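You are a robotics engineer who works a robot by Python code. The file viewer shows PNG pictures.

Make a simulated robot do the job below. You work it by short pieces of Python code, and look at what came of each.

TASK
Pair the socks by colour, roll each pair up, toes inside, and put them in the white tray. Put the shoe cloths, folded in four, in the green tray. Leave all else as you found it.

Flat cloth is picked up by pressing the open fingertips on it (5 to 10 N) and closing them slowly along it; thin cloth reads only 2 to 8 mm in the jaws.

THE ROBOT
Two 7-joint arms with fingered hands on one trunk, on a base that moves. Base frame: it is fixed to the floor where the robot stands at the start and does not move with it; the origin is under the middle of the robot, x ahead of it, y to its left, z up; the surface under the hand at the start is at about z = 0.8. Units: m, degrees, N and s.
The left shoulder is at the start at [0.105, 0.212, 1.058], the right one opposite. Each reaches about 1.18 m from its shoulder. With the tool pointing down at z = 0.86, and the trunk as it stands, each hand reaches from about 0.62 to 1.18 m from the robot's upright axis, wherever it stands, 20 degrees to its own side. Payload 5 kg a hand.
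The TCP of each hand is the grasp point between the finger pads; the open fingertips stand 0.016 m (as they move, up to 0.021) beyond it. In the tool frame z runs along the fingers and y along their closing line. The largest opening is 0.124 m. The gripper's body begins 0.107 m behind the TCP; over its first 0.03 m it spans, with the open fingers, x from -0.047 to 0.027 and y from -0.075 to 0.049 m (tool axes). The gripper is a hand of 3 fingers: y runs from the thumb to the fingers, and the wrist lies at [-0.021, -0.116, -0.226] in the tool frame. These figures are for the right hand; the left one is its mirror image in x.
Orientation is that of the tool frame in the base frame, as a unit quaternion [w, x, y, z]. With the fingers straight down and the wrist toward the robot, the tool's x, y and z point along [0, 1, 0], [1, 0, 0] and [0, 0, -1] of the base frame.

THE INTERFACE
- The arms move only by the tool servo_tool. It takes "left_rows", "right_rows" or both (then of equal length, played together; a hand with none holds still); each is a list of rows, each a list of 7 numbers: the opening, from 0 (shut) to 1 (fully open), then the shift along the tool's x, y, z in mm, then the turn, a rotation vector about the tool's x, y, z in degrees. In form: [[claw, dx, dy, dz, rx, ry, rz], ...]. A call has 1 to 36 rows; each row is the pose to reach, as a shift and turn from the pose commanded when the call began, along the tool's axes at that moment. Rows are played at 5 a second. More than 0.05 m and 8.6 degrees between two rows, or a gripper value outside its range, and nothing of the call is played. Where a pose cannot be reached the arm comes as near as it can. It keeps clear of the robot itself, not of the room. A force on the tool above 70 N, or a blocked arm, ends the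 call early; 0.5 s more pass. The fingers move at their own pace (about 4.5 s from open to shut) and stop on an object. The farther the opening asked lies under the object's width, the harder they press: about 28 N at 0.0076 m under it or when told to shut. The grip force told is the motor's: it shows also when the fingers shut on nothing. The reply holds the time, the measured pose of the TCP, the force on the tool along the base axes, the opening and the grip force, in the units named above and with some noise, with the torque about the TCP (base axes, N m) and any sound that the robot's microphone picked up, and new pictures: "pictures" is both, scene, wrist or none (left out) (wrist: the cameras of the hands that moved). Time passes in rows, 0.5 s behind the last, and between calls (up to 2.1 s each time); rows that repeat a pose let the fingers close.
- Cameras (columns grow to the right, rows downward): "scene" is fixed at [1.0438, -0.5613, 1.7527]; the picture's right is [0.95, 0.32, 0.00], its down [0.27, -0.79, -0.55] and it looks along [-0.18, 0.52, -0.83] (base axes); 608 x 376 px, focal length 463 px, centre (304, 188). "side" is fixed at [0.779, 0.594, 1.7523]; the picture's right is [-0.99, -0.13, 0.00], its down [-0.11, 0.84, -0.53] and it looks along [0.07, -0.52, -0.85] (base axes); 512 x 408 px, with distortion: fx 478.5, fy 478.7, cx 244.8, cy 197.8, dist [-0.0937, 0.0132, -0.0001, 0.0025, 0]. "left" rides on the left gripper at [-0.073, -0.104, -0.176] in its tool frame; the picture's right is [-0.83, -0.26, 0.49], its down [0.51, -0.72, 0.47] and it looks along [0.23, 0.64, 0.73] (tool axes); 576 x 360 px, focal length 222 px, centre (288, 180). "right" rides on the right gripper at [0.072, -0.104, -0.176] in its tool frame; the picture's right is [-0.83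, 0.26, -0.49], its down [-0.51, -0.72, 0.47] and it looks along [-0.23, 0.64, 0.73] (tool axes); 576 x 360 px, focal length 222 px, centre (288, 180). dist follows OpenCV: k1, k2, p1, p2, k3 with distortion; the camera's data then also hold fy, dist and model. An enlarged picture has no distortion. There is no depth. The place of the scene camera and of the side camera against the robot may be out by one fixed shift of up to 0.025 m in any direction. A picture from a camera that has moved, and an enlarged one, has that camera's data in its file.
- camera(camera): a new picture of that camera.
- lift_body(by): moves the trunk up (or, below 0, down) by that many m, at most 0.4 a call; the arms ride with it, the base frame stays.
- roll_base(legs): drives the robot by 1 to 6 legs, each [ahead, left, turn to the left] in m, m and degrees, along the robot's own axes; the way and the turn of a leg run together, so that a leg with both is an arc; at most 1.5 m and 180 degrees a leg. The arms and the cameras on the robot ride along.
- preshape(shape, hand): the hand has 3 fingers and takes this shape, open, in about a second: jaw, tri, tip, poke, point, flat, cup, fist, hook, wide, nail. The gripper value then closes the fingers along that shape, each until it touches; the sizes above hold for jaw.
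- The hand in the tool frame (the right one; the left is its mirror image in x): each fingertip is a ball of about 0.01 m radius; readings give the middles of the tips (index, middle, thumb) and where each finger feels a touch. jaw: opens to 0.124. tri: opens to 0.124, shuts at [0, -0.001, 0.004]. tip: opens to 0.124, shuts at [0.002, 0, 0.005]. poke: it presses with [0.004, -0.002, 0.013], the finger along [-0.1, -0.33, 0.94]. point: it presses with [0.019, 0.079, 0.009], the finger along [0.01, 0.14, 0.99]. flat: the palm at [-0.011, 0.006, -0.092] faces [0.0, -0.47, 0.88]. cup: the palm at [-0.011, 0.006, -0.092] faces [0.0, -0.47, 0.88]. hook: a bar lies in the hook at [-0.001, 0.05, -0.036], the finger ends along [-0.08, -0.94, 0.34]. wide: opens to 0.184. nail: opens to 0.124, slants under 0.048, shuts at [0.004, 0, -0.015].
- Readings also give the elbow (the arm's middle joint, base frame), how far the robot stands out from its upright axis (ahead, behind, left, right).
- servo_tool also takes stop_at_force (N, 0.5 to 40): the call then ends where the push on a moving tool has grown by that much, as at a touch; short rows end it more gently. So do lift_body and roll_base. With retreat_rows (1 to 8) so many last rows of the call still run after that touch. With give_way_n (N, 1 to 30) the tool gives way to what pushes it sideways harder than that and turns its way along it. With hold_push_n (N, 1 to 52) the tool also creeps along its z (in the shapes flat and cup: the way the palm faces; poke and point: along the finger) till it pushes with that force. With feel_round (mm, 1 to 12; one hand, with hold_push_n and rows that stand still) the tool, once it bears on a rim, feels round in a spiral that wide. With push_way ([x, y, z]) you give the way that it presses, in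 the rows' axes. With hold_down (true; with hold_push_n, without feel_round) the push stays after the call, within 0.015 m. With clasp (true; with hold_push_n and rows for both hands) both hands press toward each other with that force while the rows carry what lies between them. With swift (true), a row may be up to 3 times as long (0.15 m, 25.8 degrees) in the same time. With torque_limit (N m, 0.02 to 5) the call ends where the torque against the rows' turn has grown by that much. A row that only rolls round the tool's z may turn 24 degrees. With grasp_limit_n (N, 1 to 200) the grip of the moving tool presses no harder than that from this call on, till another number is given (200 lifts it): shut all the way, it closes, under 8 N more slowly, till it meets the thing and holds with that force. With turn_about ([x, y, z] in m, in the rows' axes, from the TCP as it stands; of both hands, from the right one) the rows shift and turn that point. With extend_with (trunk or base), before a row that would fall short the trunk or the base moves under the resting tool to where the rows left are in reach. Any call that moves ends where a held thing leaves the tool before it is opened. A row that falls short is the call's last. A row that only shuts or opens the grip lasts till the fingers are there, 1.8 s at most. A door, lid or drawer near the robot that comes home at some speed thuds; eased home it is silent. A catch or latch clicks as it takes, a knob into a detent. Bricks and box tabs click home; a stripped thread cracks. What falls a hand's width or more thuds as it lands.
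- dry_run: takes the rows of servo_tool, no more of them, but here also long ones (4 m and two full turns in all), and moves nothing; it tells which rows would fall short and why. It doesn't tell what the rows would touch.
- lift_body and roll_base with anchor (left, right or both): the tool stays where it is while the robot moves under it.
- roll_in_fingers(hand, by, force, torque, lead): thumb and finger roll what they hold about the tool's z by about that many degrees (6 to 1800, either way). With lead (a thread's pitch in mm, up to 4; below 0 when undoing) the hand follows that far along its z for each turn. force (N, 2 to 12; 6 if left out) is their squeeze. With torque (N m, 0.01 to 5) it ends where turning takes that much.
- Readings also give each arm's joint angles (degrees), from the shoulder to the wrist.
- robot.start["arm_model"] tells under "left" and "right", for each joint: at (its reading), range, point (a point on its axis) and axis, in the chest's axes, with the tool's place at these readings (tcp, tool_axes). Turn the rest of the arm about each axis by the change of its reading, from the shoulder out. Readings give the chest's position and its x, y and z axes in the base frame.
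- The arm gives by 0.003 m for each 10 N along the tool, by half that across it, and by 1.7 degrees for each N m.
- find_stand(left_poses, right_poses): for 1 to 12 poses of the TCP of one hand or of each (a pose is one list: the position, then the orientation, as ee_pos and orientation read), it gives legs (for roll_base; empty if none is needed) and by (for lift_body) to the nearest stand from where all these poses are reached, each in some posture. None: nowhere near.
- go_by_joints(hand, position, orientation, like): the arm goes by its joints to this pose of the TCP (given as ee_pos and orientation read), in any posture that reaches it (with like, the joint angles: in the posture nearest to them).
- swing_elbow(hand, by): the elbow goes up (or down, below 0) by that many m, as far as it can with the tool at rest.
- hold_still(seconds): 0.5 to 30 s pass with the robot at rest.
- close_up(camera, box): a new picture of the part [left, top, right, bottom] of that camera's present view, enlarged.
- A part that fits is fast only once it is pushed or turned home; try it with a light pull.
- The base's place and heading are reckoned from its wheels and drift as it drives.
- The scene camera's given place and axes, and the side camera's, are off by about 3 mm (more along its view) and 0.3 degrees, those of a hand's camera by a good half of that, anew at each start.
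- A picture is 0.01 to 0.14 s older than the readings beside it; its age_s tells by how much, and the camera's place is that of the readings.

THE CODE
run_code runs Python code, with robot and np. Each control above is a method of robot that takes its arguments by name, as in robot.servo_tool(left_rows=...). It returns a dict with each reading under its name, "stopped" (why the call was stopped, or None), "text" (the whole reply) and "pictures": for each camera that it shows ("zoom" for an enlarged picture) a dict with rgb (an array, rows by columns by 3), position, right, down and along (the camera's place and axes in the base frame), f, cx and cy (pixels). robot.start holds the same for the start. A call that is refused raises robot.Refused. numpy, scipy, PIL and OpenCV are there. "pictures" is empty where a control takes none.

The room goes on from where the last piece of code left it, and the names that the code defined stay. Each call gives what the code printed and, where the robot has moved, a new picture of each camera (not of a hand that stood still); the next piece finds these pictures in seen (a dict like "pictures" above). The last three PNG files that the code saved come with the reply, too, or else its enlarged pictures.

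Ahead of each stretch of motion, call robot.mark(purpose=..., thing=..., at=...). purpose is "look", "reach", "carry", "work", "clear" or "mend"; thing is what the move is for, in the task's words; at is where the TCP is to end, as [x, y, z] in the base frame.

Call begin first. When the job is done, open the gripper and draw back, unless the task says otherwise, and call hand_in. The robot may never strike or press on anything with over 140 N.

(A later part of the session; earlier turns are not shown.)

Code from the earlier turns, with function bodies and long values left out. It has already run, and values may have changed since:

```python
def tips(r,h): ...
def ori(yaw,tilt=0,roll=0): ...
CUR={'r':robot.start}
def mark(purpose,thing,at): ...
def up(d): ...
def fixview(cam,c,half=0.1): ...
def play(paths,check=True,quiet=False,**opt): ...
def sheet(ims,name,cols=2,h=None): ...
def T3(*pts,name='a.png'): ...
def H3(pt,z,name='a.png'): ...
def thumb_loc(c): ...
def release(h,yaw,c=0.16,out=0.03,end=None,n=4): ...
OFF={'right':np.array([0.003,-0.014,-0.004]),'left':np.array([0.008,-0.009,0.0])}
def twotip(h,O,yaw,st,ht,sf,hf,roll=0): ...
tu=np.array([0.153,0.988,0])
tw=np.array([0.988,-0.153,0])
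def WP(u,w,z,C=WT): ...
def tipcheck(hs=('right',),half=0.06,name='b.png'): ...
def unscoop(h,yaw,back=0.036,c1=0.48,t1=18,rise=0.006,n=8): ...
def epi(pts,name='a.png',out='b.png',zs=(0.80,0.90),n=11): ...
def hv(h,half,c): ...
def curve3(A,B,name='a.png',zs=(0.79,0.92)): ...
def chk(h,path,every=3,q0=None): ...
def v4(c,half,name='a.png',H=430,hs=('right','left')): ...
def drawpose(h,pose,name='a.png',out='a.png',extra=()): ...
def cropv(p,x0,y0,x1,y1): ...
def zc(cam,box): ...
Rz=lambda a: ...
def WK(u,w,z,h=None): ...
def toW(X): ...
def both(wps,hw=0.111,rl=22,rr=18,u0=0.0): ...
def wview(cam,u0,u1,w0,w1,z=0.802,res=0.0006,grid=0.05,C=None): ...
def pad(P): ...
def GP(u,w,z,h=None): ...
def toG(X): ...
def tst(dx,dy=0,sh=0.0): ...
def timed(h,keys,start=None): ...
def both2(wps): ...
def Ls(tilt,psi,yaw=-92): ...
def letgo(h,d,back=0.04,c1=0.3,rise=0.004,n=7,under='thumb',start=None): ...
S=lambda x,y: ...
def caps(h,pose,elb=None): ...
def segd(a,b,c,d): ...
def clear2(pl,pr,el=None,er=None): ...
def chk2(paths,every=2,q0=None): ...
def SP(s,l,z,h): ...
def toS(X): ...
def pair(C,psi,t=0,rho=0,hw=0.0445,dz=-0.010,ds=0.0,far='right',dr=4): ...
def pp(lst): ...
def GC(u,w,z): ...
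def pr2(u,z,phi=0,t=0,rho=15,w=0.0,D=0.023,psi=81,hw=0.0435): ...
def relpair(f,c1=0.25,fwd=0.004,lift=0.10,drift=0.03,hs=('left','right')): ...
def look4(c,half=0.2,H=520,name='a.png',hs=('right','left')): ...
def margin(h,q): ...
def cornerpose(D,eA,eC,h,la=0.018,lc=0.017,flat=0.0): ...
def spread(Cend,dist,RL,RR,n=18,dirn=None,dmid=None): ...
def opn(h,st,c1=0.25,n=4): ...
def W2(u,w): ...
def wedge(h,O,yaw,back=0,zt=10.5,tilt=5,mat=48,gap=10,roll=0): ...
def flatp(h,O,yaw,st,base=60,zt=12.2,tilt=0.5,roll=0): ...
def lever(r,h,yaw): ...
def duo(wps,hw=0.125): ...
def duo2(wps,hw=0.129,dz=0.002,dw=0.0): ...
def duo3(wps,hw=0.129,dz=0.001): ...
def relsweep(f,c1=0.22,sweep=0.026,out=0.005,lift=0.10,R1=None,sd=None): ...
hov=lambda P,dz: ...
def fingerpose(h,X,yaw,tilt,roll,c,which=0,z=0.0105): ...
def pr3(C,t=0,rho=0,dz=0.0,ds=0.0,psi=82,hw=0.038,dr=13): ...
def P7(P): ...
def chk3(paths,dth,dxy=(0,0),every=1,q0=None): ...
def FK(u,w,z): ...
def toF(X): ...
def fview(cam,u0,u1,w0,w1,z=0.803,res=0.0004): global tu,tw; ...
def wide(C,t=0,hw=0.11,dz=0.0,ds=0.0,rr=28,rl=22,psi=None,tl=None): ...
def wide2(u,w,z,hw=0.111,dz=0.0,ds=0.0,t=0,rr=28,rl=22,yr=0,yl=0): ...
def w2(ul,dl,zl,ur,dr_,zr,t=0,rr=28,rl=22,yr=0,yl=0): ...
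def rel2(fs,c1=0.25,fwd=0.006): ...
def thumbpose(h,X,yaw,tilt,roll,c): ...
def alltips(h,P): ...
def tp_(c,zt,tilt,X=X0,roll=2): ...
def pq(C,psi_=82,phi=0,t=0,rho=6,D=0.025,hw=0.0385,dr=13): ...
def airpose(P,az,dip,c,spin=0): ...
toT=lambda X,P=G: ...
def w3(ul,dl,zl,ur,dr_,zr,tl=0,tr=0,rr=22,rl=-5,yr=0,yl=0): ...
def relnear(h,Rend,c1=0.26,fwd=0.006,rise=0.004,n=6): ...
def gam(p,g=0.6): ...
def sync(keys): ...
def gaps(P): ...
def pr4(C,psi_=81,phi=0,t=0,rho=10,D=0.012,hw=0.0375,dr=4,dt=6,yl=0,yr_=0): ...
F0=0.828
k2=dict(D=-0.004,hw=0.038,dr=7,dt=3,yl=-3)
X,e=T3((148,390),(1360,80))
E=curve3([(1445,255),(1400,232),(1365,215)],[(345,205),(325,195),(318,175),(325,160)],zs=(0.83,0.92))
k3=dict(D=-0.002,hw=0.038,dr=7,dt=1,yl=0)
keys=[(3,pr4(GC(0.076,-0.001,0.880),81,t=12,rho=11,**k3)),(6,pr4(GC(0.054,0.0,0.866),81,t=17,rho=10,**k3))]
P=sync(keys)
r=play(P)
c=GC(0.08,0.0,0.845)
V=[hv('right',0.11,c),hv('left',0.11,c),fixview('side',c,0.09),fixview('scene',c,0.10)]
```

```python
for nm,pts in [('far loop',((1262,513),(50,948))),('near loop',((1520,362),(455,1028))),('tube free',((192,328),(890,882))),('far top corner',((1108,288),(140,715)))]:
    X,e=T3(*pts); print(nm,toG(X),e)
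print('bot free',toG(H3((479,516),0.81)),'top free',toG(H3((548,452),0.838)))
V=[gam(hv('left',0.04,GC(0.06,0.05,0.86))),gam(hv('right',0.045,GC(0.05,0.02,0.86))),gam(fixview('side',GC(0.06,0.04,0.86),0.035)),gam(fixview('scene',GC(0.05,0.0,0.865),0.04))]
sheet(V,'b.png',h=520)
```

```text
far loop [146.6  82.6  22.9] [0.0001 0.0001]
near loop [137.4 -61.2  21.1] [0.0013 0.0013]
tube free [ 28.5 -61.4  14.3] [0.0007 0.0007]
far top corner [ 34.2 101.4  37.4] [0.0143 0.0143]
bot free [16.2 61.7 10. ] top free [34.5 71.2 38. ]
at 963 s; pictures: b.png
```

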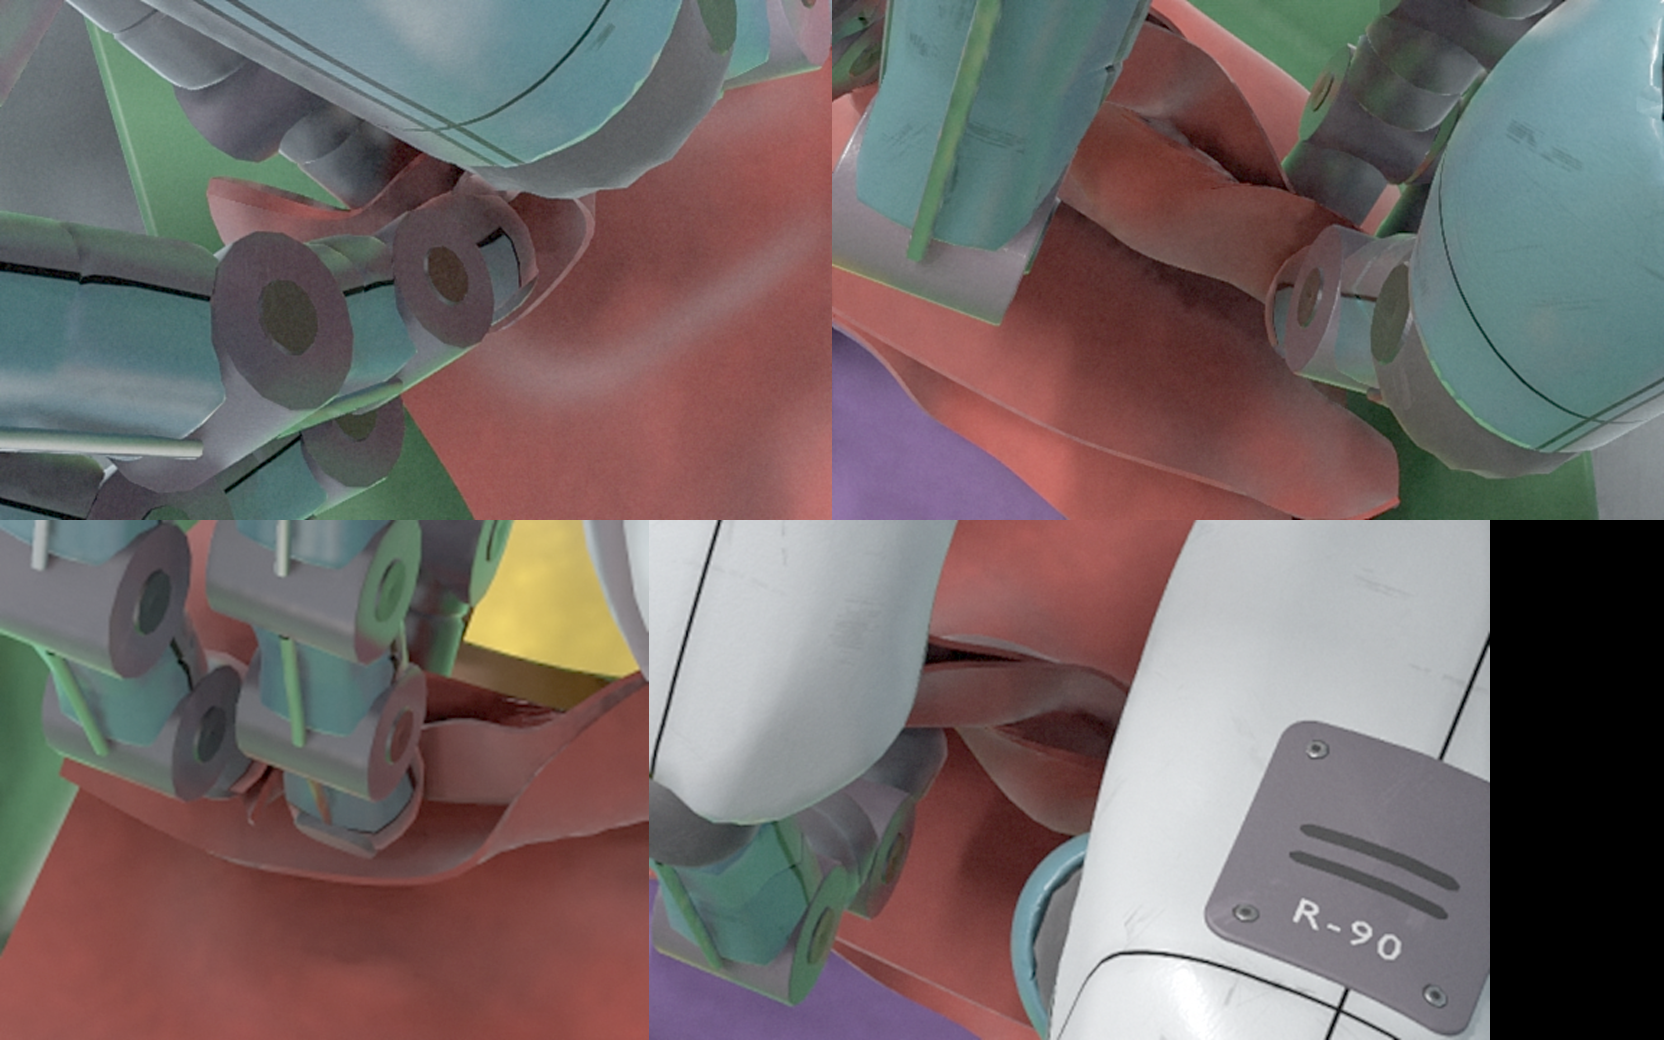

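```python
P=relpair(-tu,c1=0.27,fwd=0.002,lift=0.11,drift=0.030)
for h in P:
    n=len(P[h]); sg=1 if h=='right' else -1
    out=[]
    for i,(p,R,c) in enumerate(P[h]):
        s=max(0,(i-6)/(n-7))
        Rn=ori(81,18-10*s,-6.5-3*s) if h=='right' else ori(-99,-16+10*s,13.5+3*s)
        out.append((p-tw*((0.02 if h=='right' else 0.04)*s**2),Rn if s>0 else R,c))
    P[h]=out
chk2(P,every=2)
mark('clear','red shoe cloth',GC(0.006,-0.03,0.979))
r=play(P)
c=GC(0.07,0.0,0.835)
V=[hv('right',0.11,c),hv('left',0.11,c),fixview('side',c,0.09),fixview('scene',c,0.10)]
sheet([gam(v,0.8) for v in V],'a.png',h=540)
```

```text
0 (np.float64(0.011), 6, 6) {'left': (0, 0, 58), 'right': (0, 0, 36)}
2 (np.float64(0.011), 6, 6) {'left': (0, 0, 57), 'right': (0, 0, 37)}
4 (np.float64(0.011), 6, 6) {'left': (0, 0, 57), 'right': (0, 0, 37)}
6 (np.float64(0.011), 6, 6) {'left': (0, 0, 57), 'right': (0, 0, 39)}
8 (np.float64(0.014), 6, 6) {'left': (0, 0, 61), 'right': (0, 0, 45)}
10 (np.float64(0.024), 6, 6) {'left': (0, 0, 68), 'right': (0, 0, 51)}
11 (np.float64(0.031), 6, 6) {'left': (0, 0, 72), 'right': (0, 0, 54)}
{'left': array([112.,  19., -74.,  73.,  93., -69., -55.]), 'right': array([111.,  27., -71.,  55., 109., -66., -64.])}
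t 966.2 stopped: None
  left [1.0835, -0.2185, 0.9811] w 0.0369 gf 0.0 F [0.1, -0.5, -0.2] q [112.1, 19.1, -74.3, 72.6, 92.7, -68.4, -54.7] elb [0.758, 0.2, 1.144]
  right [1.1799, -0.2418, 0.978] w 0.0366 gf 0.0 F [-0.1, 0.0, -0.1] q [110.9, 27.6, -71.2, 55.4, 109.1, -65.4, -64.1] elb [0.728, -0.5391, 1.14]
   left joints allow a turn about the tool's z of: [100.0, -130.0] | right joints allow a turn about the tool's z of: [80.0, -40.0]
at 966 s; pictures: scene, right, left, side, a.png
```

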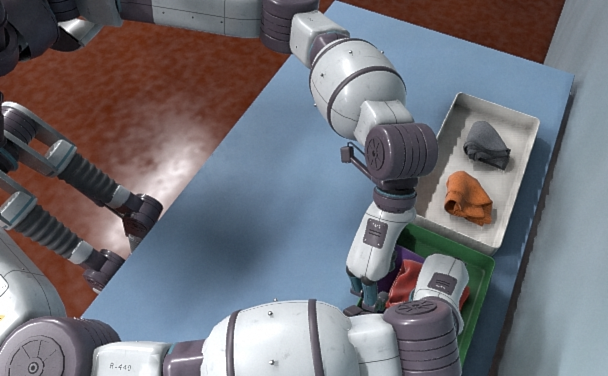

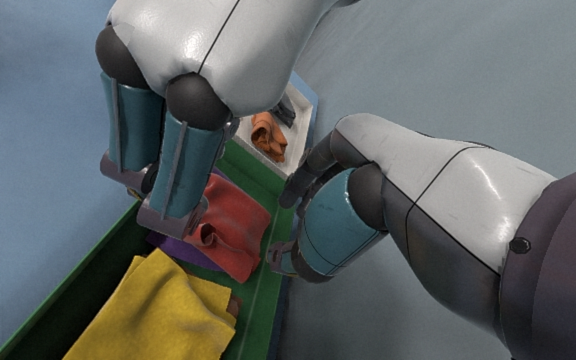

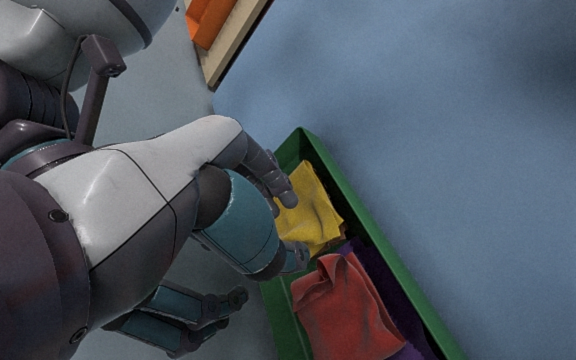

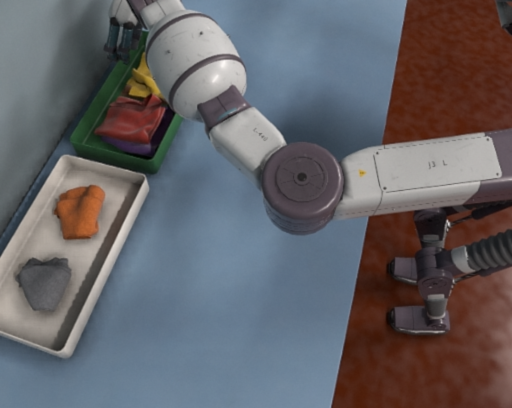

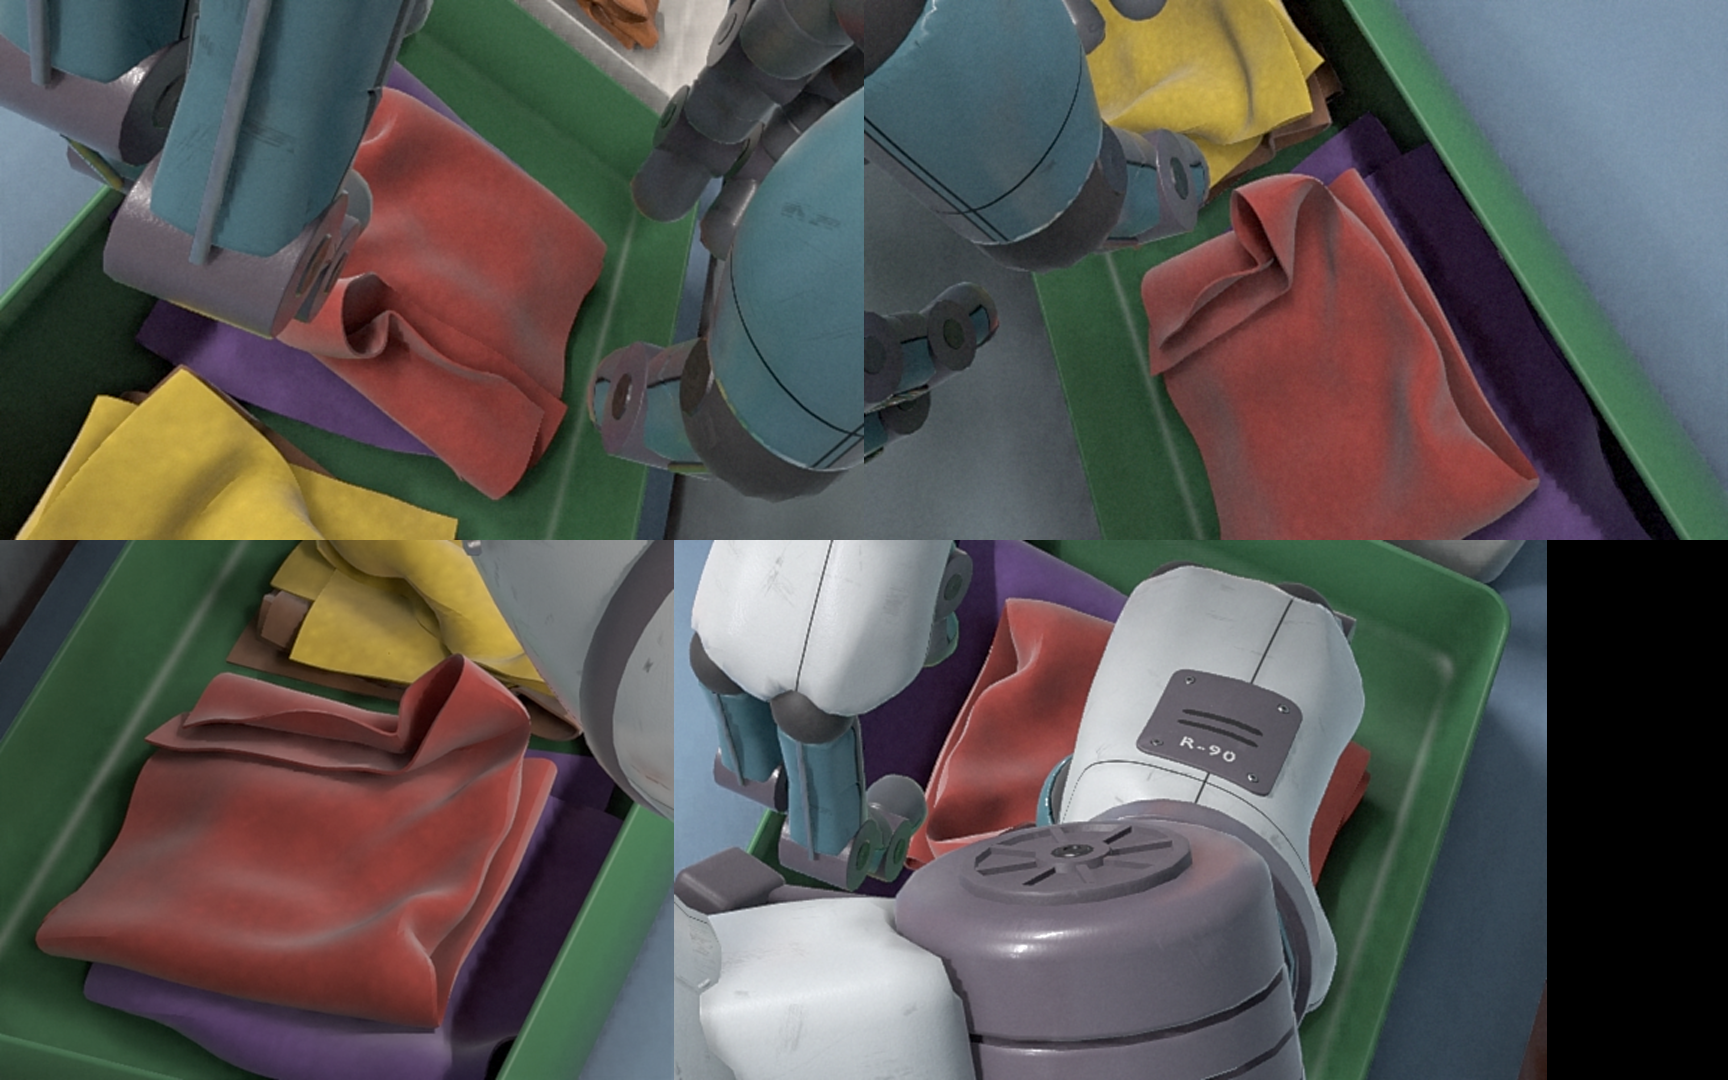

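```python
c=GC(0.04,0.005,0.85)
V=[hv('right',0.065,c),hv('left',0.065,c),fixview('side',c,0.055)]
sheet([gam(v,0.75) for v in V],'b.png',h=600)
for nm,pts in [('inner corner',((146,739),(566,404))),('inner corner L',((146,739),(1151,375))),('outer corner',((181,727),(543,408))),('outer corner L',((181,727),(1162,347))),('ridge far',((222,674),(497,498))),('tube top',((458,655),(1235,190))),('inner kink',((407,770),(1288,291))),('outer kink',((408,752),(1270,262))),('outer kink R',((408,752),(385,312))),('tube bend',((528,718),(1335,195))),('lower tube',((555,760),(1355,169))),('near loop',((437,1026),(1538,482))),('far loop',((38,942),(606,250)))]:
    X,e=T3(*pts); print(nm,toG(X),np.round(e[0],4))
```

```text
inner corner [53.7 82.5 27.4] 0.0011
inner corner L [53.9 83.9 29.2] 0.0011
outer corner [46.  71.9 28.8] 0.0014
outer corner L [45.2 73.9 28.4] 0.0001
ridge far [10.3 72.5 18. ] 0.0039
tube top [ 14.4 -24.2  64.5] 0.0018
inner kink [ 53.5 -17.3  46. ] 0.0026
outer kink [ 39.6 -10.4  38.5] 0.0027
outer kink R [ 41.4 -12.1  39.1] 0.0015
tube bend [ 34.9 -60.3  63.1] 0.0006
lower tube [ 23.3 -59.4  30.8] 0.0008
near loop [136.5 -59.3  18.5] 0.0013
far loop [143.4  83.7  19.8] 0.0002
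at 966 s; pictures: b.png
```

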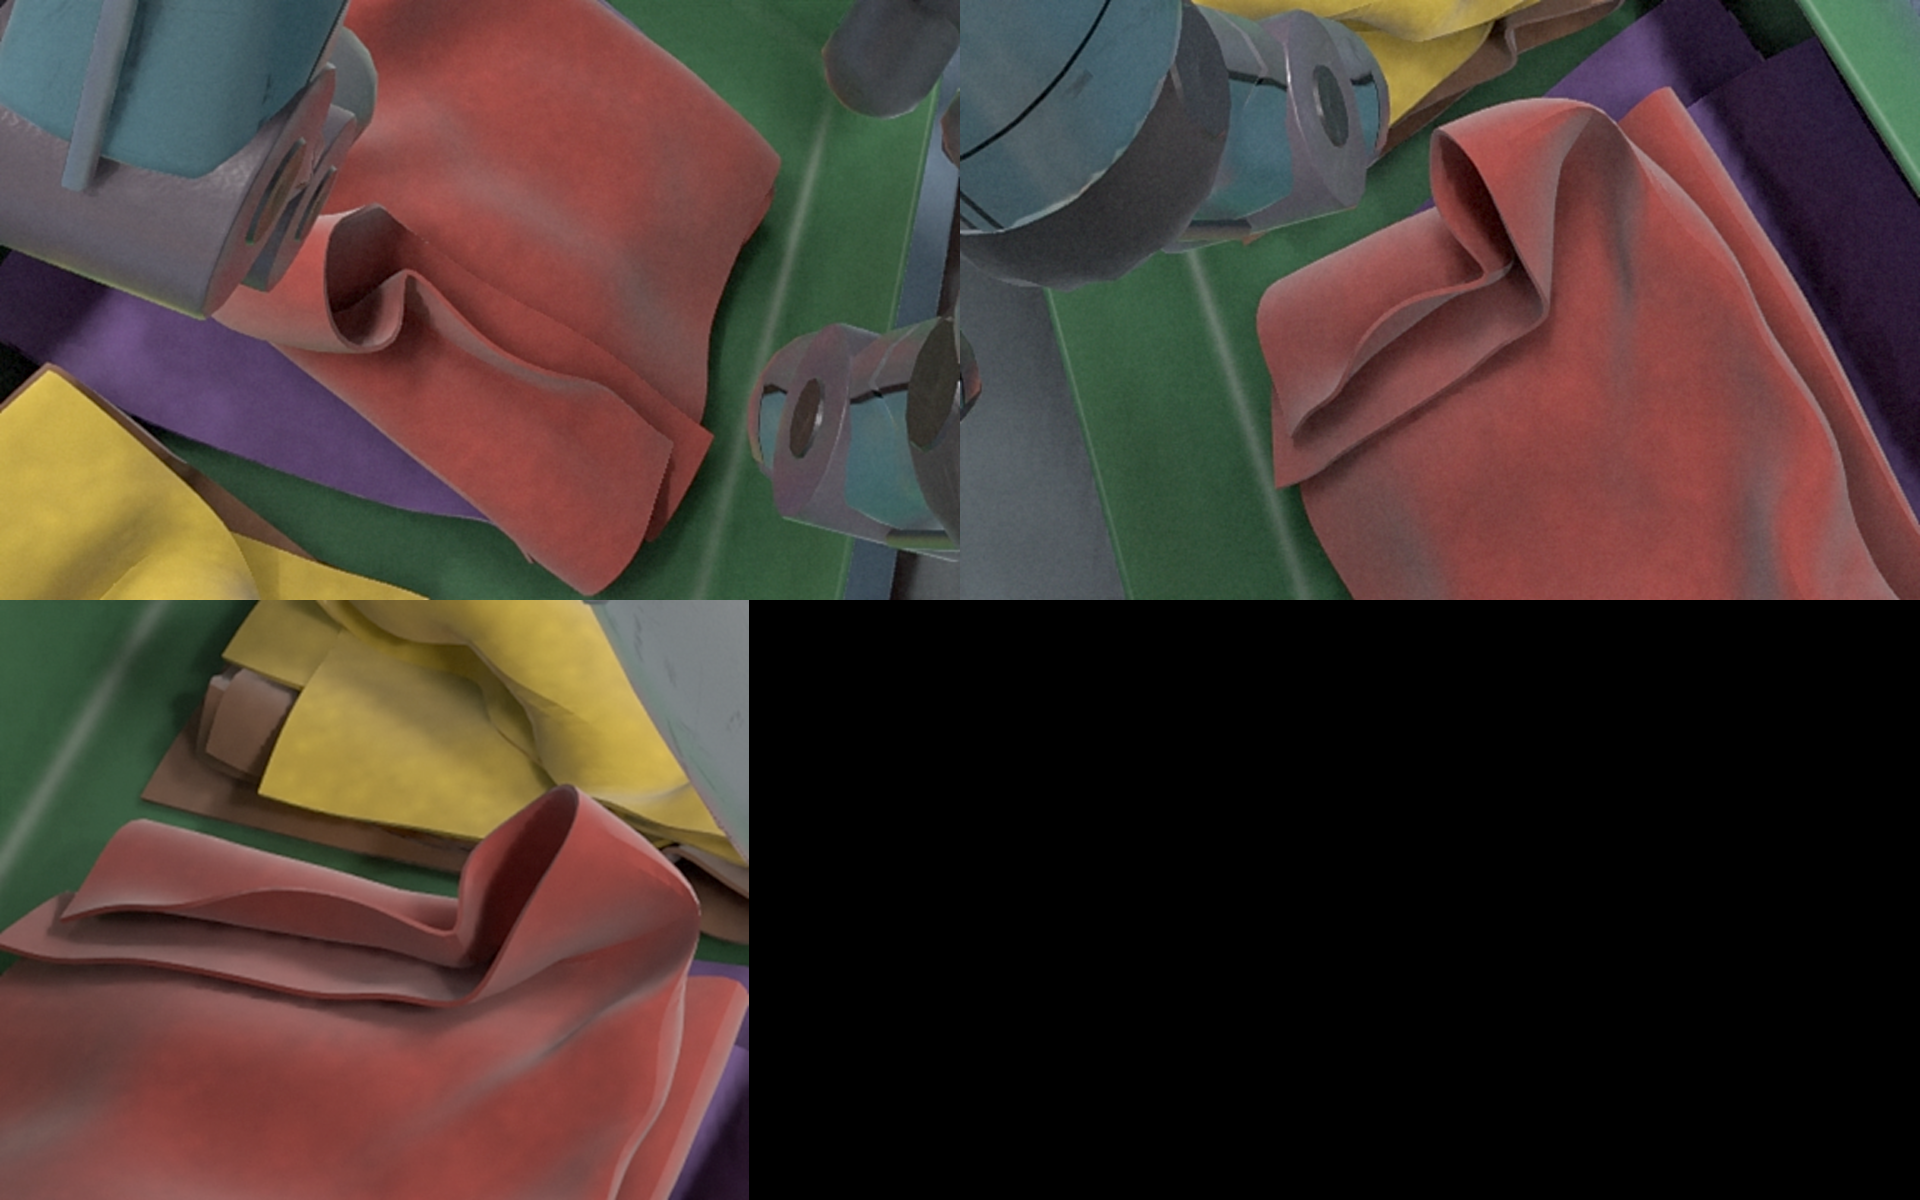

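```python
n='b.png'
E=curve3([(573,786),(535,810),(495,840),(465,870),(460,925)],[(1440,128),(1431,165),(1437,200),(1460,240),(1485,275)],name=n,zs=(0.81,0.89)); print('outer edge',[toG(x).round().tolist() for x in E])
E=curve3([(576,820),(545,880),(515,935),(485,990)],[(1445,130),(1475,170),(1505,220),(1535,270),(1545,318)],name=n,zs=(0.81,0.89)); print('inner edge',[toG(x).round().tolist() for x in E])
E=curve3([(610,815),(660,860),(697,905),(690,950),(682,1030),(665,1090)],[(1450,124),(1500,105),(1560,99),(1600,108),(1640,150),(1700,220),(1740,275),(1765,325),(1810,390),(1838,450)],name=n,zs=(0.81,0.89)); print('tube',[toG(x).round().tolist() for x in E])
E=curve3([(500,975),(570,935),(640,910)],[(1548,300),(1555,220),(1570,160),(1595,120)],name=n,zs=(0.81,0.89)); print('valley',[toG(x).round().tolist() for x in E])
E=curve3([(100,965),(200,975),(300,993),(400,1003)],[(1275,487),(1340,450),(1400,408),(1470,362),(1540,322)],name=n,zs=(0.81,0.89)); print('inner hem edge',[toG(x).round().tolist() for x in E])
E=curve3([(150,905),(280,890),(360,905),(430,928)],[(1295,435),(1345,380),(1370,335),(1420,300),(1480,280)],name=n,zs=(0.81,0.89)); print('outer hem edge',[toG(x).round().tolist() for x in E])
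for z in (0.825,0.835): print('ridge R',z,[toG(H3(p,z,name=n)).round().tolist() for p in [(230,322),(330,395),(450,490),(590,595)]])
print([toG(a-OFF['left']) for a in tips(CUR['r'],'left')],[toG(a-OFF['right']) for a in tips(CUR['r'],'right')])
```

```text
(573, 786) [([1.14, -0.231, 0.864], 18.4)]
(535, 810) [([1.151, -0.238, 0.849], 6.6)]
(495, 840) [([1.164, -0.245, 0.832], 0.5), ([1.147, -0.207, 0.874], 0.5)]
(465, 870) [([1.174, -0.25, 0.817], 0.3), ([1.157, -0.213, 0.858], 0.6)]
(460, 925) [([1.158, -0.208, 0.848], 16.1)]
outer edge [[15.0, -27.0, 64.0], [10.0, -14.0, 49.0], [5.0, -1.0, 32.0], [1.0, 10.0, 17.0], [41.0, -12.0, 48.0]]
(576, 820) [([1.127, -0.2, 0.889], 0.9)]
(545, 880) [([1.134, -0.196, 0.877], 2.0)]
(515, 935) [([1.145, -0.201, 0.855], 10.3)]
(485, 990) [([1.156, -0.207, 0.832], 17.6)]
inner edge [[44.0, -44.0, 90.0], [49.0, -38.0, 77.0], [45.0, -26.0, 55.0], [42.0, -14.0, 32.0]]
(610, 815) [([1.133, -0.231, 0.858], 0.7)]
(660, 860) [([1.123, -0.225, 0.853], 0.9)]
(697, 905) [([1.111, -0.208, 0.86], 0.1)]
(690, 950) [([1.111, -0.202, 0.855], 2.5), ([1.111, -0.201, 0.856], 1.7), ([1.111, -0.2, 0.857], 0.9)]
(682, 1030) [([1.106, -0.177, 0.862], 5.6), ([1.097, -0.155, 0.887], 0.1)]
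(665, 1090) [([1.103, -0.155, 0.87], 11.3)]
tube [[14.0, -33.0, 58.0], [18.0, -44.0, 54.0], [33.0, -59.0, 60.0], [40.0, -59.0, 56.0], [64.0, -68.0, 62.0], [84.0, -75.0, 70.0]]
(500, 975) [([1.152, -0.207, 0.837], 0.5), ([1.152, -0.206, 0.838], 1.0)]
(570, 935) [([1.139, -0.213, 0.843], 0.3)]
(640, 910) [([1.126, -0.217, 0.848], 0.7)]
valley [[41.0, -18.0, 37.0], [33.0, -30.0, 44.0], [27.0, -43.0, 48.0]]
(100, 965) [([1.233, -0.208, 0.826], 0.7)]
(200, 975) [([1.212, -0.205, 0.829], 0.7)]
(300, 993) [([1.192, -0.204, 0.829], 0.5)]
(400, 1003) [([1.171, -0.2, 0.834], 0.5)]
inner hem edge [[52.0, 62.0, 26.0], [52.0, 41.0, 30.0], [50.0, 21.0, 30.0], [50.0, -1.0, 34.0]]
(150, 905) [([1.224, -0.216, 0.836], 0.7)]
(280, 890) [([1.197, -0.218, 0.842], 1.1)]
(360, 905) [([1.181, -0.215, 0.843], 0.5)]
(430, 928) [([1.166, -0.21, 0.844], 4.4)]
outer hem edge [[43.0, 54.0, 36.0], [37.0, 28.0, 42.0], [37.0, 11.0, 43.0], [40.0, -5.0, 44.0]]
ridge R 0.825 [[22.0, -34.0, 25.0], [18.0, -8.0, 25.0], [12.0, 24.0, 25.0], [6.0, 64.0, 25.0]]
ridge R 0.835 [[17.0, -36.0, 35.0], [14.0, -11.0, 35.0], [8.0, 21.0, 35.0], [2.0, 59.0, 35.0]]
[array([-20.6, -85.5, 167.6]), array([-22. , -61.9, 174.8]), array([ 35.8, -77.7, 178.2])] [array([ 37. ,   9.5, 178.4]), array([ 36.2,  33. , 182.8]), array([-20.3,  19. , 173.1])]
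at 966 s; pictures: none, as the robot has not moved
```

```python
def Gd(v): return np.round([v@tu,v@tw,v[2]],2)
def gt(h,P):
    sx=1 if h=='right' else -1; g=0.0105+0.062*P[2]
    return [toG(P[0]-OFF[h]+P[1]@np.array(l)).round().tolist() for l in [(0.008*sx,g,0.005),(-0.016*sx,g,0.005),(0,-g,0.004)]]
def fpose(h,X,R,c): return (np.array(X)+OFF[h]-R@np.array([0,0.0105+0.062*c,0.005]),R,c)
RL=ori(-104,-28,-24); print('x',Gd(RL[:,0]),'y',Gd(RL[:,1]),'z',Gd(RL[:,2]))
B0=fpose('left',GC(-0.002,-0.044,0.850),RL,0.30); B1=fpose('left',GC(0.022,-0.042,0.846),RL,0.0)
print(gt('left',B0),gt('left',B1))
for Rw in [(GC(-0.13,0.02,0.99),ori(81,8,-10)),(GC(-0.16,0.03,0.97),ori(81,8,-10)),(GC(-0.19,0.03,0.97),ori(81,8,-10))]:
    chk2({'left':[hov(B0,0.04),B0,B1],'right':[(Rw[0]+OFF['right'],Rw[1],0.3)]*3},every=1)
for ro in (30,40,50):
    RH=ori(-99,-15,ro); H=(GC(0.055,-0.045,0.915)+OFF['left'],RH,0)
    print(ro,'wrist',toG(H[0]+RH@np.array([0.021,-0.116,-0.226])),'cam',toG(H[0]+RH@np.array([-0.073,-0.104,-0.176])))
    chk2({'left':[H],'right':[(GC(0.06,0.035,0.92)+OFF['right'],ori(81,-20,-12),0.3)]},every=1)
```

```text
x [ 0.11  0.93 -0.36] y [-0.88 -0.08 -0.47] z [ 0.46 -0.37 -0.81]
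[[-3.0, -51.0, 53.0], [-0.0, -29.0, 44.0], [49.0, -39.0, 78.0]] [[21.0, -49.0, 49.0], [24.0, -27.0, 40.0], [40.0, -40.0, 57.0]]
0 (np.float64(0.006), 6, 2) {'left': (37, 7, 5), 'right': (0, 0, 56)}
1 (np.float64(0.017), 6, 2) {'left': (38, 7, 5), 'right': (0, 0, 56)}
2 (np.float64(0.027), 7, 5) {'left': (39, 7, 5), 'right': (0, 0, 56)}
{'left': array([114., -15., -87.,   5.,  98., -95., -71.]), 'right': array([110.,  37., -69.,  56., 113., -71., -71.])}
0 (np.float64(0.026), 6, 3) {'left': (37, 7, 5), 'right': (0, 0, 52)}
1 (np.float64(0.04), 6, 2) {'left': (38, 7, 5), 'right': (0, 0, 52)}
2 (np.float64(0.051), 6, 2) {'left': (39, 7, 5), 'right': (0, 0, 52)}
{'left': array([114., -15., -87.,   5.,  98., -95., -71.]), 'right': array([109.,  37., -68.,  52., 113., -72., -76.])}
0 (np.float64(0.055), 6, 3) {'left': (37, 7, 5), 'right': (0, 0, 50)}
1 (np.float64(0.069), 6, 2) {'left': (38, 7, 5), 'right': (0, 0, 50)}
2 (np.float64(0.08), 6, 2) {'left': (39, 7, 5), 'right': (0, 0, 50)}
{'left': array([114., -15., -87.,   5.,  98., -95., -71.]), 'right': array([109.,  39., -68.,  51., 114., -74., -78.])}
30 wrist [ 126.2 -145.5  347.2] cam [ 138.2 -201.9  256.9]
0 (np.float64(0.001), 7, 8) {'left': (0, 0, 76), 'right': (0, 0, 39)}
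{'left': array([110.,  23., -79.,  77.,  80., -60., -60.]), 'right': array([117.,  11., -86.,  39.,  94., -71., -60.])}
40 wrist [ 131.4 -179.9  328.3] cam [ 145.5 -219.7  229.8]
0 (np.float64(0.027), 7, 8) {'left': (0, 0, 83), 'right': (0, 0, 39)}
{'left': array([108.,  26., -80.,  84.,  72., -52., -59.]), 'right': array([117.,  11., -86.,  39.,  94., -71., -60.])}
50 wrist [ 138.  -210.3  303.9] cam [ 153.5 -232.3  200.2]
0 (np.float64(0.042), 4, 0) {'left': (0, 0, 89), 'right': (0, 0, 39)}
{'left': array([106.,  29., -81.,  89.,  62., -44., -57.]), 'right': array([117.,  11., -86.,  39.,  94., -71., -60.])}
at 966 s; pictures: none, as the robot has not moved
```

```python
for ro in (-8,-4,0):
    RL=ori(-103,-27,ro)
    B0=fpose('left',GC(-0.002,-0.044,0.848),RL,0.30); B1=fpose('left',GC(0.022,-0.042,0.844),RL,0.0)
    print(ro,gt('left',B0),gt('left',B1))
    for Rw in [(GC(-0.08,0.04,0.975),ori(81,8,-9)),(GC(-0.11,0.04,0.975),ori(81,8,-9))]:
        chk2({'left':[B0,B1],'right':[(Rw[0]+OFF['right'],Rw[1],0.3)]*2},every=1)
c=GC(-0.03,-0.035,0.835)
V=[hv('right',0.06,c),hv('left',0.06,c)]
sheet([gam(v,0.8) for v in V],'c.png',h=520)
```

```text
-8 [[-2.0, -52.0, 49.0], [-2.0, -28.0, 46.0], [49.0, -40.0, 75.0]] [[22.0, -50.0, 45.0], [22.0, -26.0, 42.0], [40.0, -40.0, 54.0]]
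0 (np.float64(-0.026), 7, 3) {'left': (3, 1, 8), 'right': (0, 0, 48)}
1 (np.float64(-0.023), 7, 3) {'left': (3, 1, 8), 'right': (0, 0, 48)}
{'left': array([114., -14., -85.,   9.,  94., -88., -77.]), 'right': array([111.,  30., -69.,  48., 112., -71., -73.])}
0 (np.float64(-0.001), 7, 3) {'left': (3, 1, 8), 'right': (0, 0, 48)}
1 (np.float64(0.004), 7, 3) {'left': (3, 1, 8), 'right': (0, 0, 48)}
{'left': array([114., -14., -85.,   9.,  94., -88., -77.]), 'right': array([111.,  32., -69.,  48., 113., -72., -74.])}
-4 [[-2.0, -52.0, 48.0], [-3.0, -28.0, 47.0], [49.0, -40.0, 75.0]] [[22.0, -50.0, 44.0], [21.0, -26.0, 43.0], [40.0, -41.0, 54.0]]
0 (np.float64(-0.018), 7, 3) {'left': (0, 0, 24), 'right': (0, 0, 48)}
1 (np.float64(-0.016), 7, 3) {'left': (0, 0, 24), 'right': (0, 0, 48)}
{'left': array([113.,  -6., -85.,  24.,  93., -86., -71.]), 'right': array([111.,  30., -69.,  48., 112., -71., -73.])}
0 (np.float64(0.005), 7, 3) {'left': (0, 0, 24), 'right': (0, 0, 48)}
1 (np.float64(0.009), 7, 3) {'left': (0, 0, 24), 'right': (0, 0, 48)}
{'left': array([113.,  -6., -85.,  24.,  93., -86., -71.]), 'right': array([111.,  32., -69.,  48., 113., -72., -74.])}
0 [[-1.0, -52.0, 48.0], [-3.0, -28.0, 48.0], [49.0, -40.0, 75.0]] [[23.0, -50.0, 44.0], [21.0, -26.0, 44.0], [40.0, -41.0, 54.0]]
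0 (np.float64(-0.008), 7, 3) {'left': (0, 0, 35), 'right': (0, 0, 48)}
1 (np.float64(-0.007), 7, 3) {'left': (0, 0, 35), 'right': (0, 0, 48)}
{'left': array([113.,  -1., -85.,  35.,  91., -83., -67.]), 'right': array([111.,  30., -69.,  48., 112., -71., -73.])}
0 (np.float64(0.012), 7, 3) {'left': (0, 0, 35), 'right': (0, 0, 48)}
1 (np.float64(0.015), 7, 3) {'left': (0, 0, 35), 'right': (0, 0, 48)}
{'left': array([113.,  -1., -85.,  35.,  91., -83., -67.]), 'right': array([111.,  32., -69.,  48., 113., -72., -74.])}
at 966 s; pictures: c.png
```

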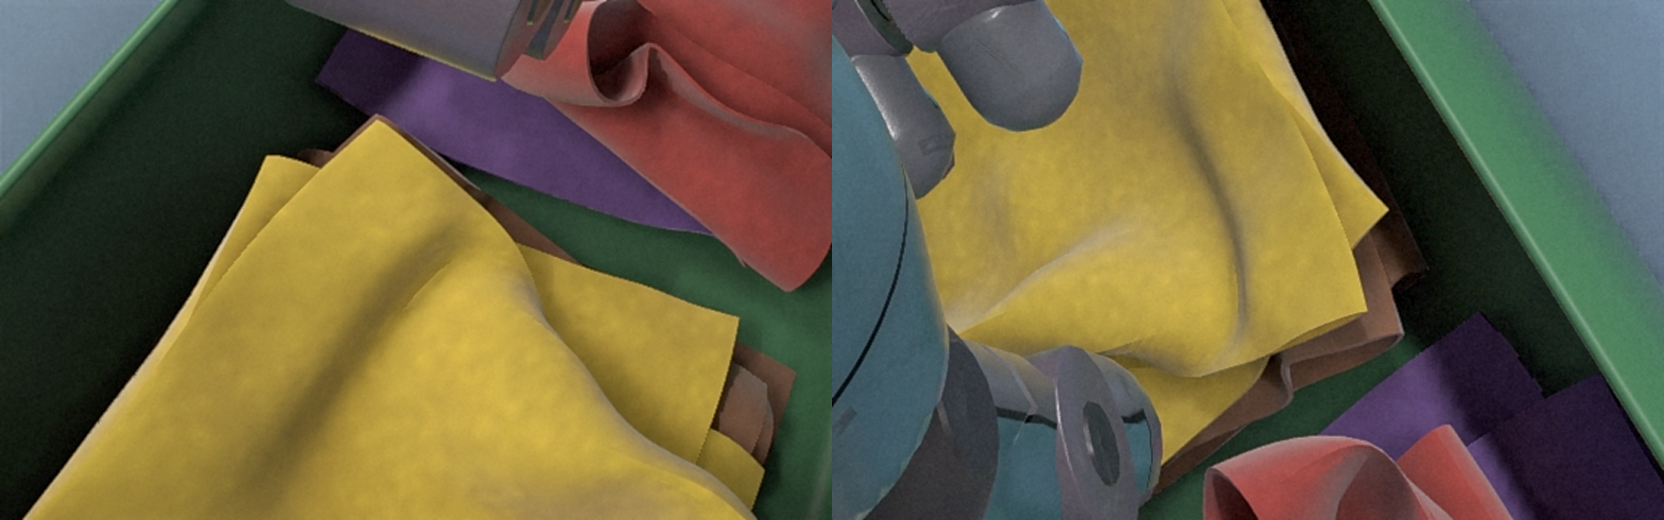

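```python
X,e=T3((378,118),(1366,311),name='c.png'); print('yellow corner',toG(X),e)
E=curve3([(1300,337),(1250,360),(1200,375),(1160,365)],[(378,118),(430,162),(485,205),(520,248),(540,305),(570,350)],name='c.png',zs=(0.80,0.88)); print([toG(x).round().tolist() for x in E])
RL=ori(-103,-21,-2)
B0=fpose('left',GC(-0.001,-0.044,0.849),RL,0.30); B1=fpose('left',GC(0.022,-0.042,0.845),RL,0.0)
print(gt('left',B0),gt('left',B1))
RW=(GC(-0.105,0.04,0.94)+OFF['right'],ori(81,6,-9),0.3)
P={'left':timed('left',[(5,GC(0.012,-0.062,0.935)+OFF['left'],ori(-101,-12,9),0.3),(9,B0[0]+up(0.035)-tu*0.003,ori(-103,-20,-1),0.3),(13,)+B0]),
   'right':timed('right',[(5,GC(-0.075,0.035,0.96)+OFF['right'],ori(81,7,-9),0.3),(8,)+RW,(13,)+RW])}
chk2(P,every=1); print([gt('left',p) for p in P['left'][8:]]); print(gt('right',RW))
```

```text
yellow corner [ -5.2 -57.9  36. ] [0.0018 0.0018]
(1300, 337) [([1.127, -0.254, 0.831], 0.9)]
(1250, 360) [([1.142, -0.26, 0.828], 0.6)]
(1200, 375) [([1.163, -0.272, 0.814], 0.5)]
(1160, 365) [([1.168, -0.279, 0.82], 0.3)]
[[-10.0, -36.0, 31.0], [-13.0, -20.0, 28.0], [-22.0, 3.0, 14.0], [-28.0, 9.0, 20.0]]
[[-0.0, -52.0, 49.0], [-2.0, -28.0, 48.0], [53.0, -40.0, 71.0]] [[22.0, -50.0, 45.0], [21.0, -26.0, 44.0], [41.0, -40.0, 54.0]]
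0 (np.float64(0.028), 6, 6) {'left': (0, 0, 70), 'right': (0, 0, 54)}
1 (np.float64(0.027), 6, 6) {'left': (0, 0, 68), 'right': (0, 0, 54)}
2 (np.float64(0.029), 6, 3) {'left': (0, 0, 65), 'right': (0, 0, 52)}
3 (np.float64(0.03), 6, 3) {'left': (0, 0, 62), 'right': (0, 0, 51)}
4 (np.float64(0.032), 6, 3) {'left': (0, 0, 59), 'right': (0, 0, 50)}
5 (np.float64(0.029), 6, 3) {'left': (0, 0, 54), 'right': (0, 0, 49)}
6 (np.float64(0.025), 6, 3) {'left': (0, 0, 48), 'right': (0, 0, 48)}
7 (np.float64(0.019), 6, 3) {'left': (0, 0, 42), 'right': (0, 0, 47)}
8 (np.float64(0.01), 6, 3) {'left': (0, 0, 35), 'right': (0, 0, 47)}
9 (np.float64(0.008), 6, 3) {'left': (0, 0, 35), 'right': (0, 0, 47)}
10 (np.float64(0.008), 6, 3) {'left': (0, 0, 34), 'right': (0, 0, 47)}
11 (np.float64(0.009), 6, 3) {'left': (0, 0, 33), 'right': (0, 0, 47)}
12 (np.float64(0.009), 6, 3) {'left': (0, 0, 32), 'right': (0, 0, 47)}
{'left': array([113.,  -1., -82.,  32.,  95., -84., -69.]), 'right': array([109.,  31., -70.,  48., 111., -71., -75.])}
[[[-4.0, -52.0, 85.0], [-5.0, -28.0, 84.0], [50.0, -40.0, 105.0]], [[-3.0, -52.0, 74.0], [-4.0, -28.0, 74.0], [51.0, -40.0, 95.0]], [[-2.0, -52.0, 62.0], [-3.0, -28.0, 62.0], [52.0, -40.0, 84.0]], [[-1.0, -52.0, 53.0], [-2.0, -28.0, 52.0], [53.0, -40.0, 74.0]], [[-0.0, -52.0, 49.0], [-2.0, -28.0, 48.0], [53.0, -40.0, 71.0]]]
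[[-75.0, 33.0, 137.0], [-76.0, 57.0, 141.0], [-134.0, 40.0, 133.0]]
at 966 s; pictures: none, as the robot has not moved
```

```python
B0=fpose('left',GC(-0.001,-0.044,0.8505),RL,0.30)
RW=(GC(-0.12,0.04,0.94)+OFF['right'],ori(81,6,-9),0.3)
P={'left':timed('left',[(5,GC(0.012,-0.062,0.935)+OFF['left'],ori(-101,-12,9),0.3),(9,B0[0]+up(0.035)-tu*0.003,ori(-103,-20,-1),0.3),(13,)+B0]),
   'right':timed('right',[(5,GC(-0.085,0.035,0.96)+OFF['right'],ori(81,7,-9),0.3),(8,)+RW,(13,)+RW])}
chk2(P,every=4)
mark('mend','red shoe cloth',B0[0])
r=play(P); print([toG(a-OFF['left']) for a in tips(r,'left')])
c=GC(0.025,-0.03,0.85)
V=[hv('right',0.07,c),hv('left',0.06,c),fixview('side',c,0.06),fixview('scene',c,0.07)]
sheet([gam(v,0.75) for v in V],'a.png',h=540)
```

```text
0 (np.float64(0.028), 6, 6) {'left': (0, 0, 70), 'right': (0, 0, 54)}
4 (np.float64(0.036), 6, 3) {'left': (0, 0, 59), 'right': (0, 0, 50)}
8 (np.float64(0.02), 6, 3) {'left': (0, 0, 35), 'right': (0, 0, 47)}
12 (np.float64(0.018), 6, 3) {'left': (0, 0, 32), 'right': (0, 0, 47)}
{'left': array([113.,  -1., -82.,  32.,  95., -84., -69.]), 'right': array([109.,  32., -70.,  48., 112., -71., -76.])}
t 969.7 stopped: None
  left [1.1227, -0.2062, 0.8687] w 0.0369 gf 0.1 F [0.3, -0.2, 0.3] q [112.1, -1.8, -79.8, 31.6, 92.6, -84.9, -69.7] elb [0.7698, 0.0262, 1.1391]
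  right [1.1833, -0.3726, 0.9365] w 0.0366 gf 0.0 F [-0.1, 0.1, 0.0] q [109.0, 32.2, -70.0, 47.6, 112.0, -71.1, -76.0] elb [0.7091, -0.573, 1.1289]
   left joints allow a turn about the tool's z of: [0.0, -180.0] | right joints allow a turn about the tool's z of: [210.0, -20.0]
[array([  1. , -52.6,  51.1]), array([ -1.3, -28. ,  50.3]), array([ 52.9, -39.6,  73.2])]
at 970 s; pictures: scene, right, left, side, a.png
```

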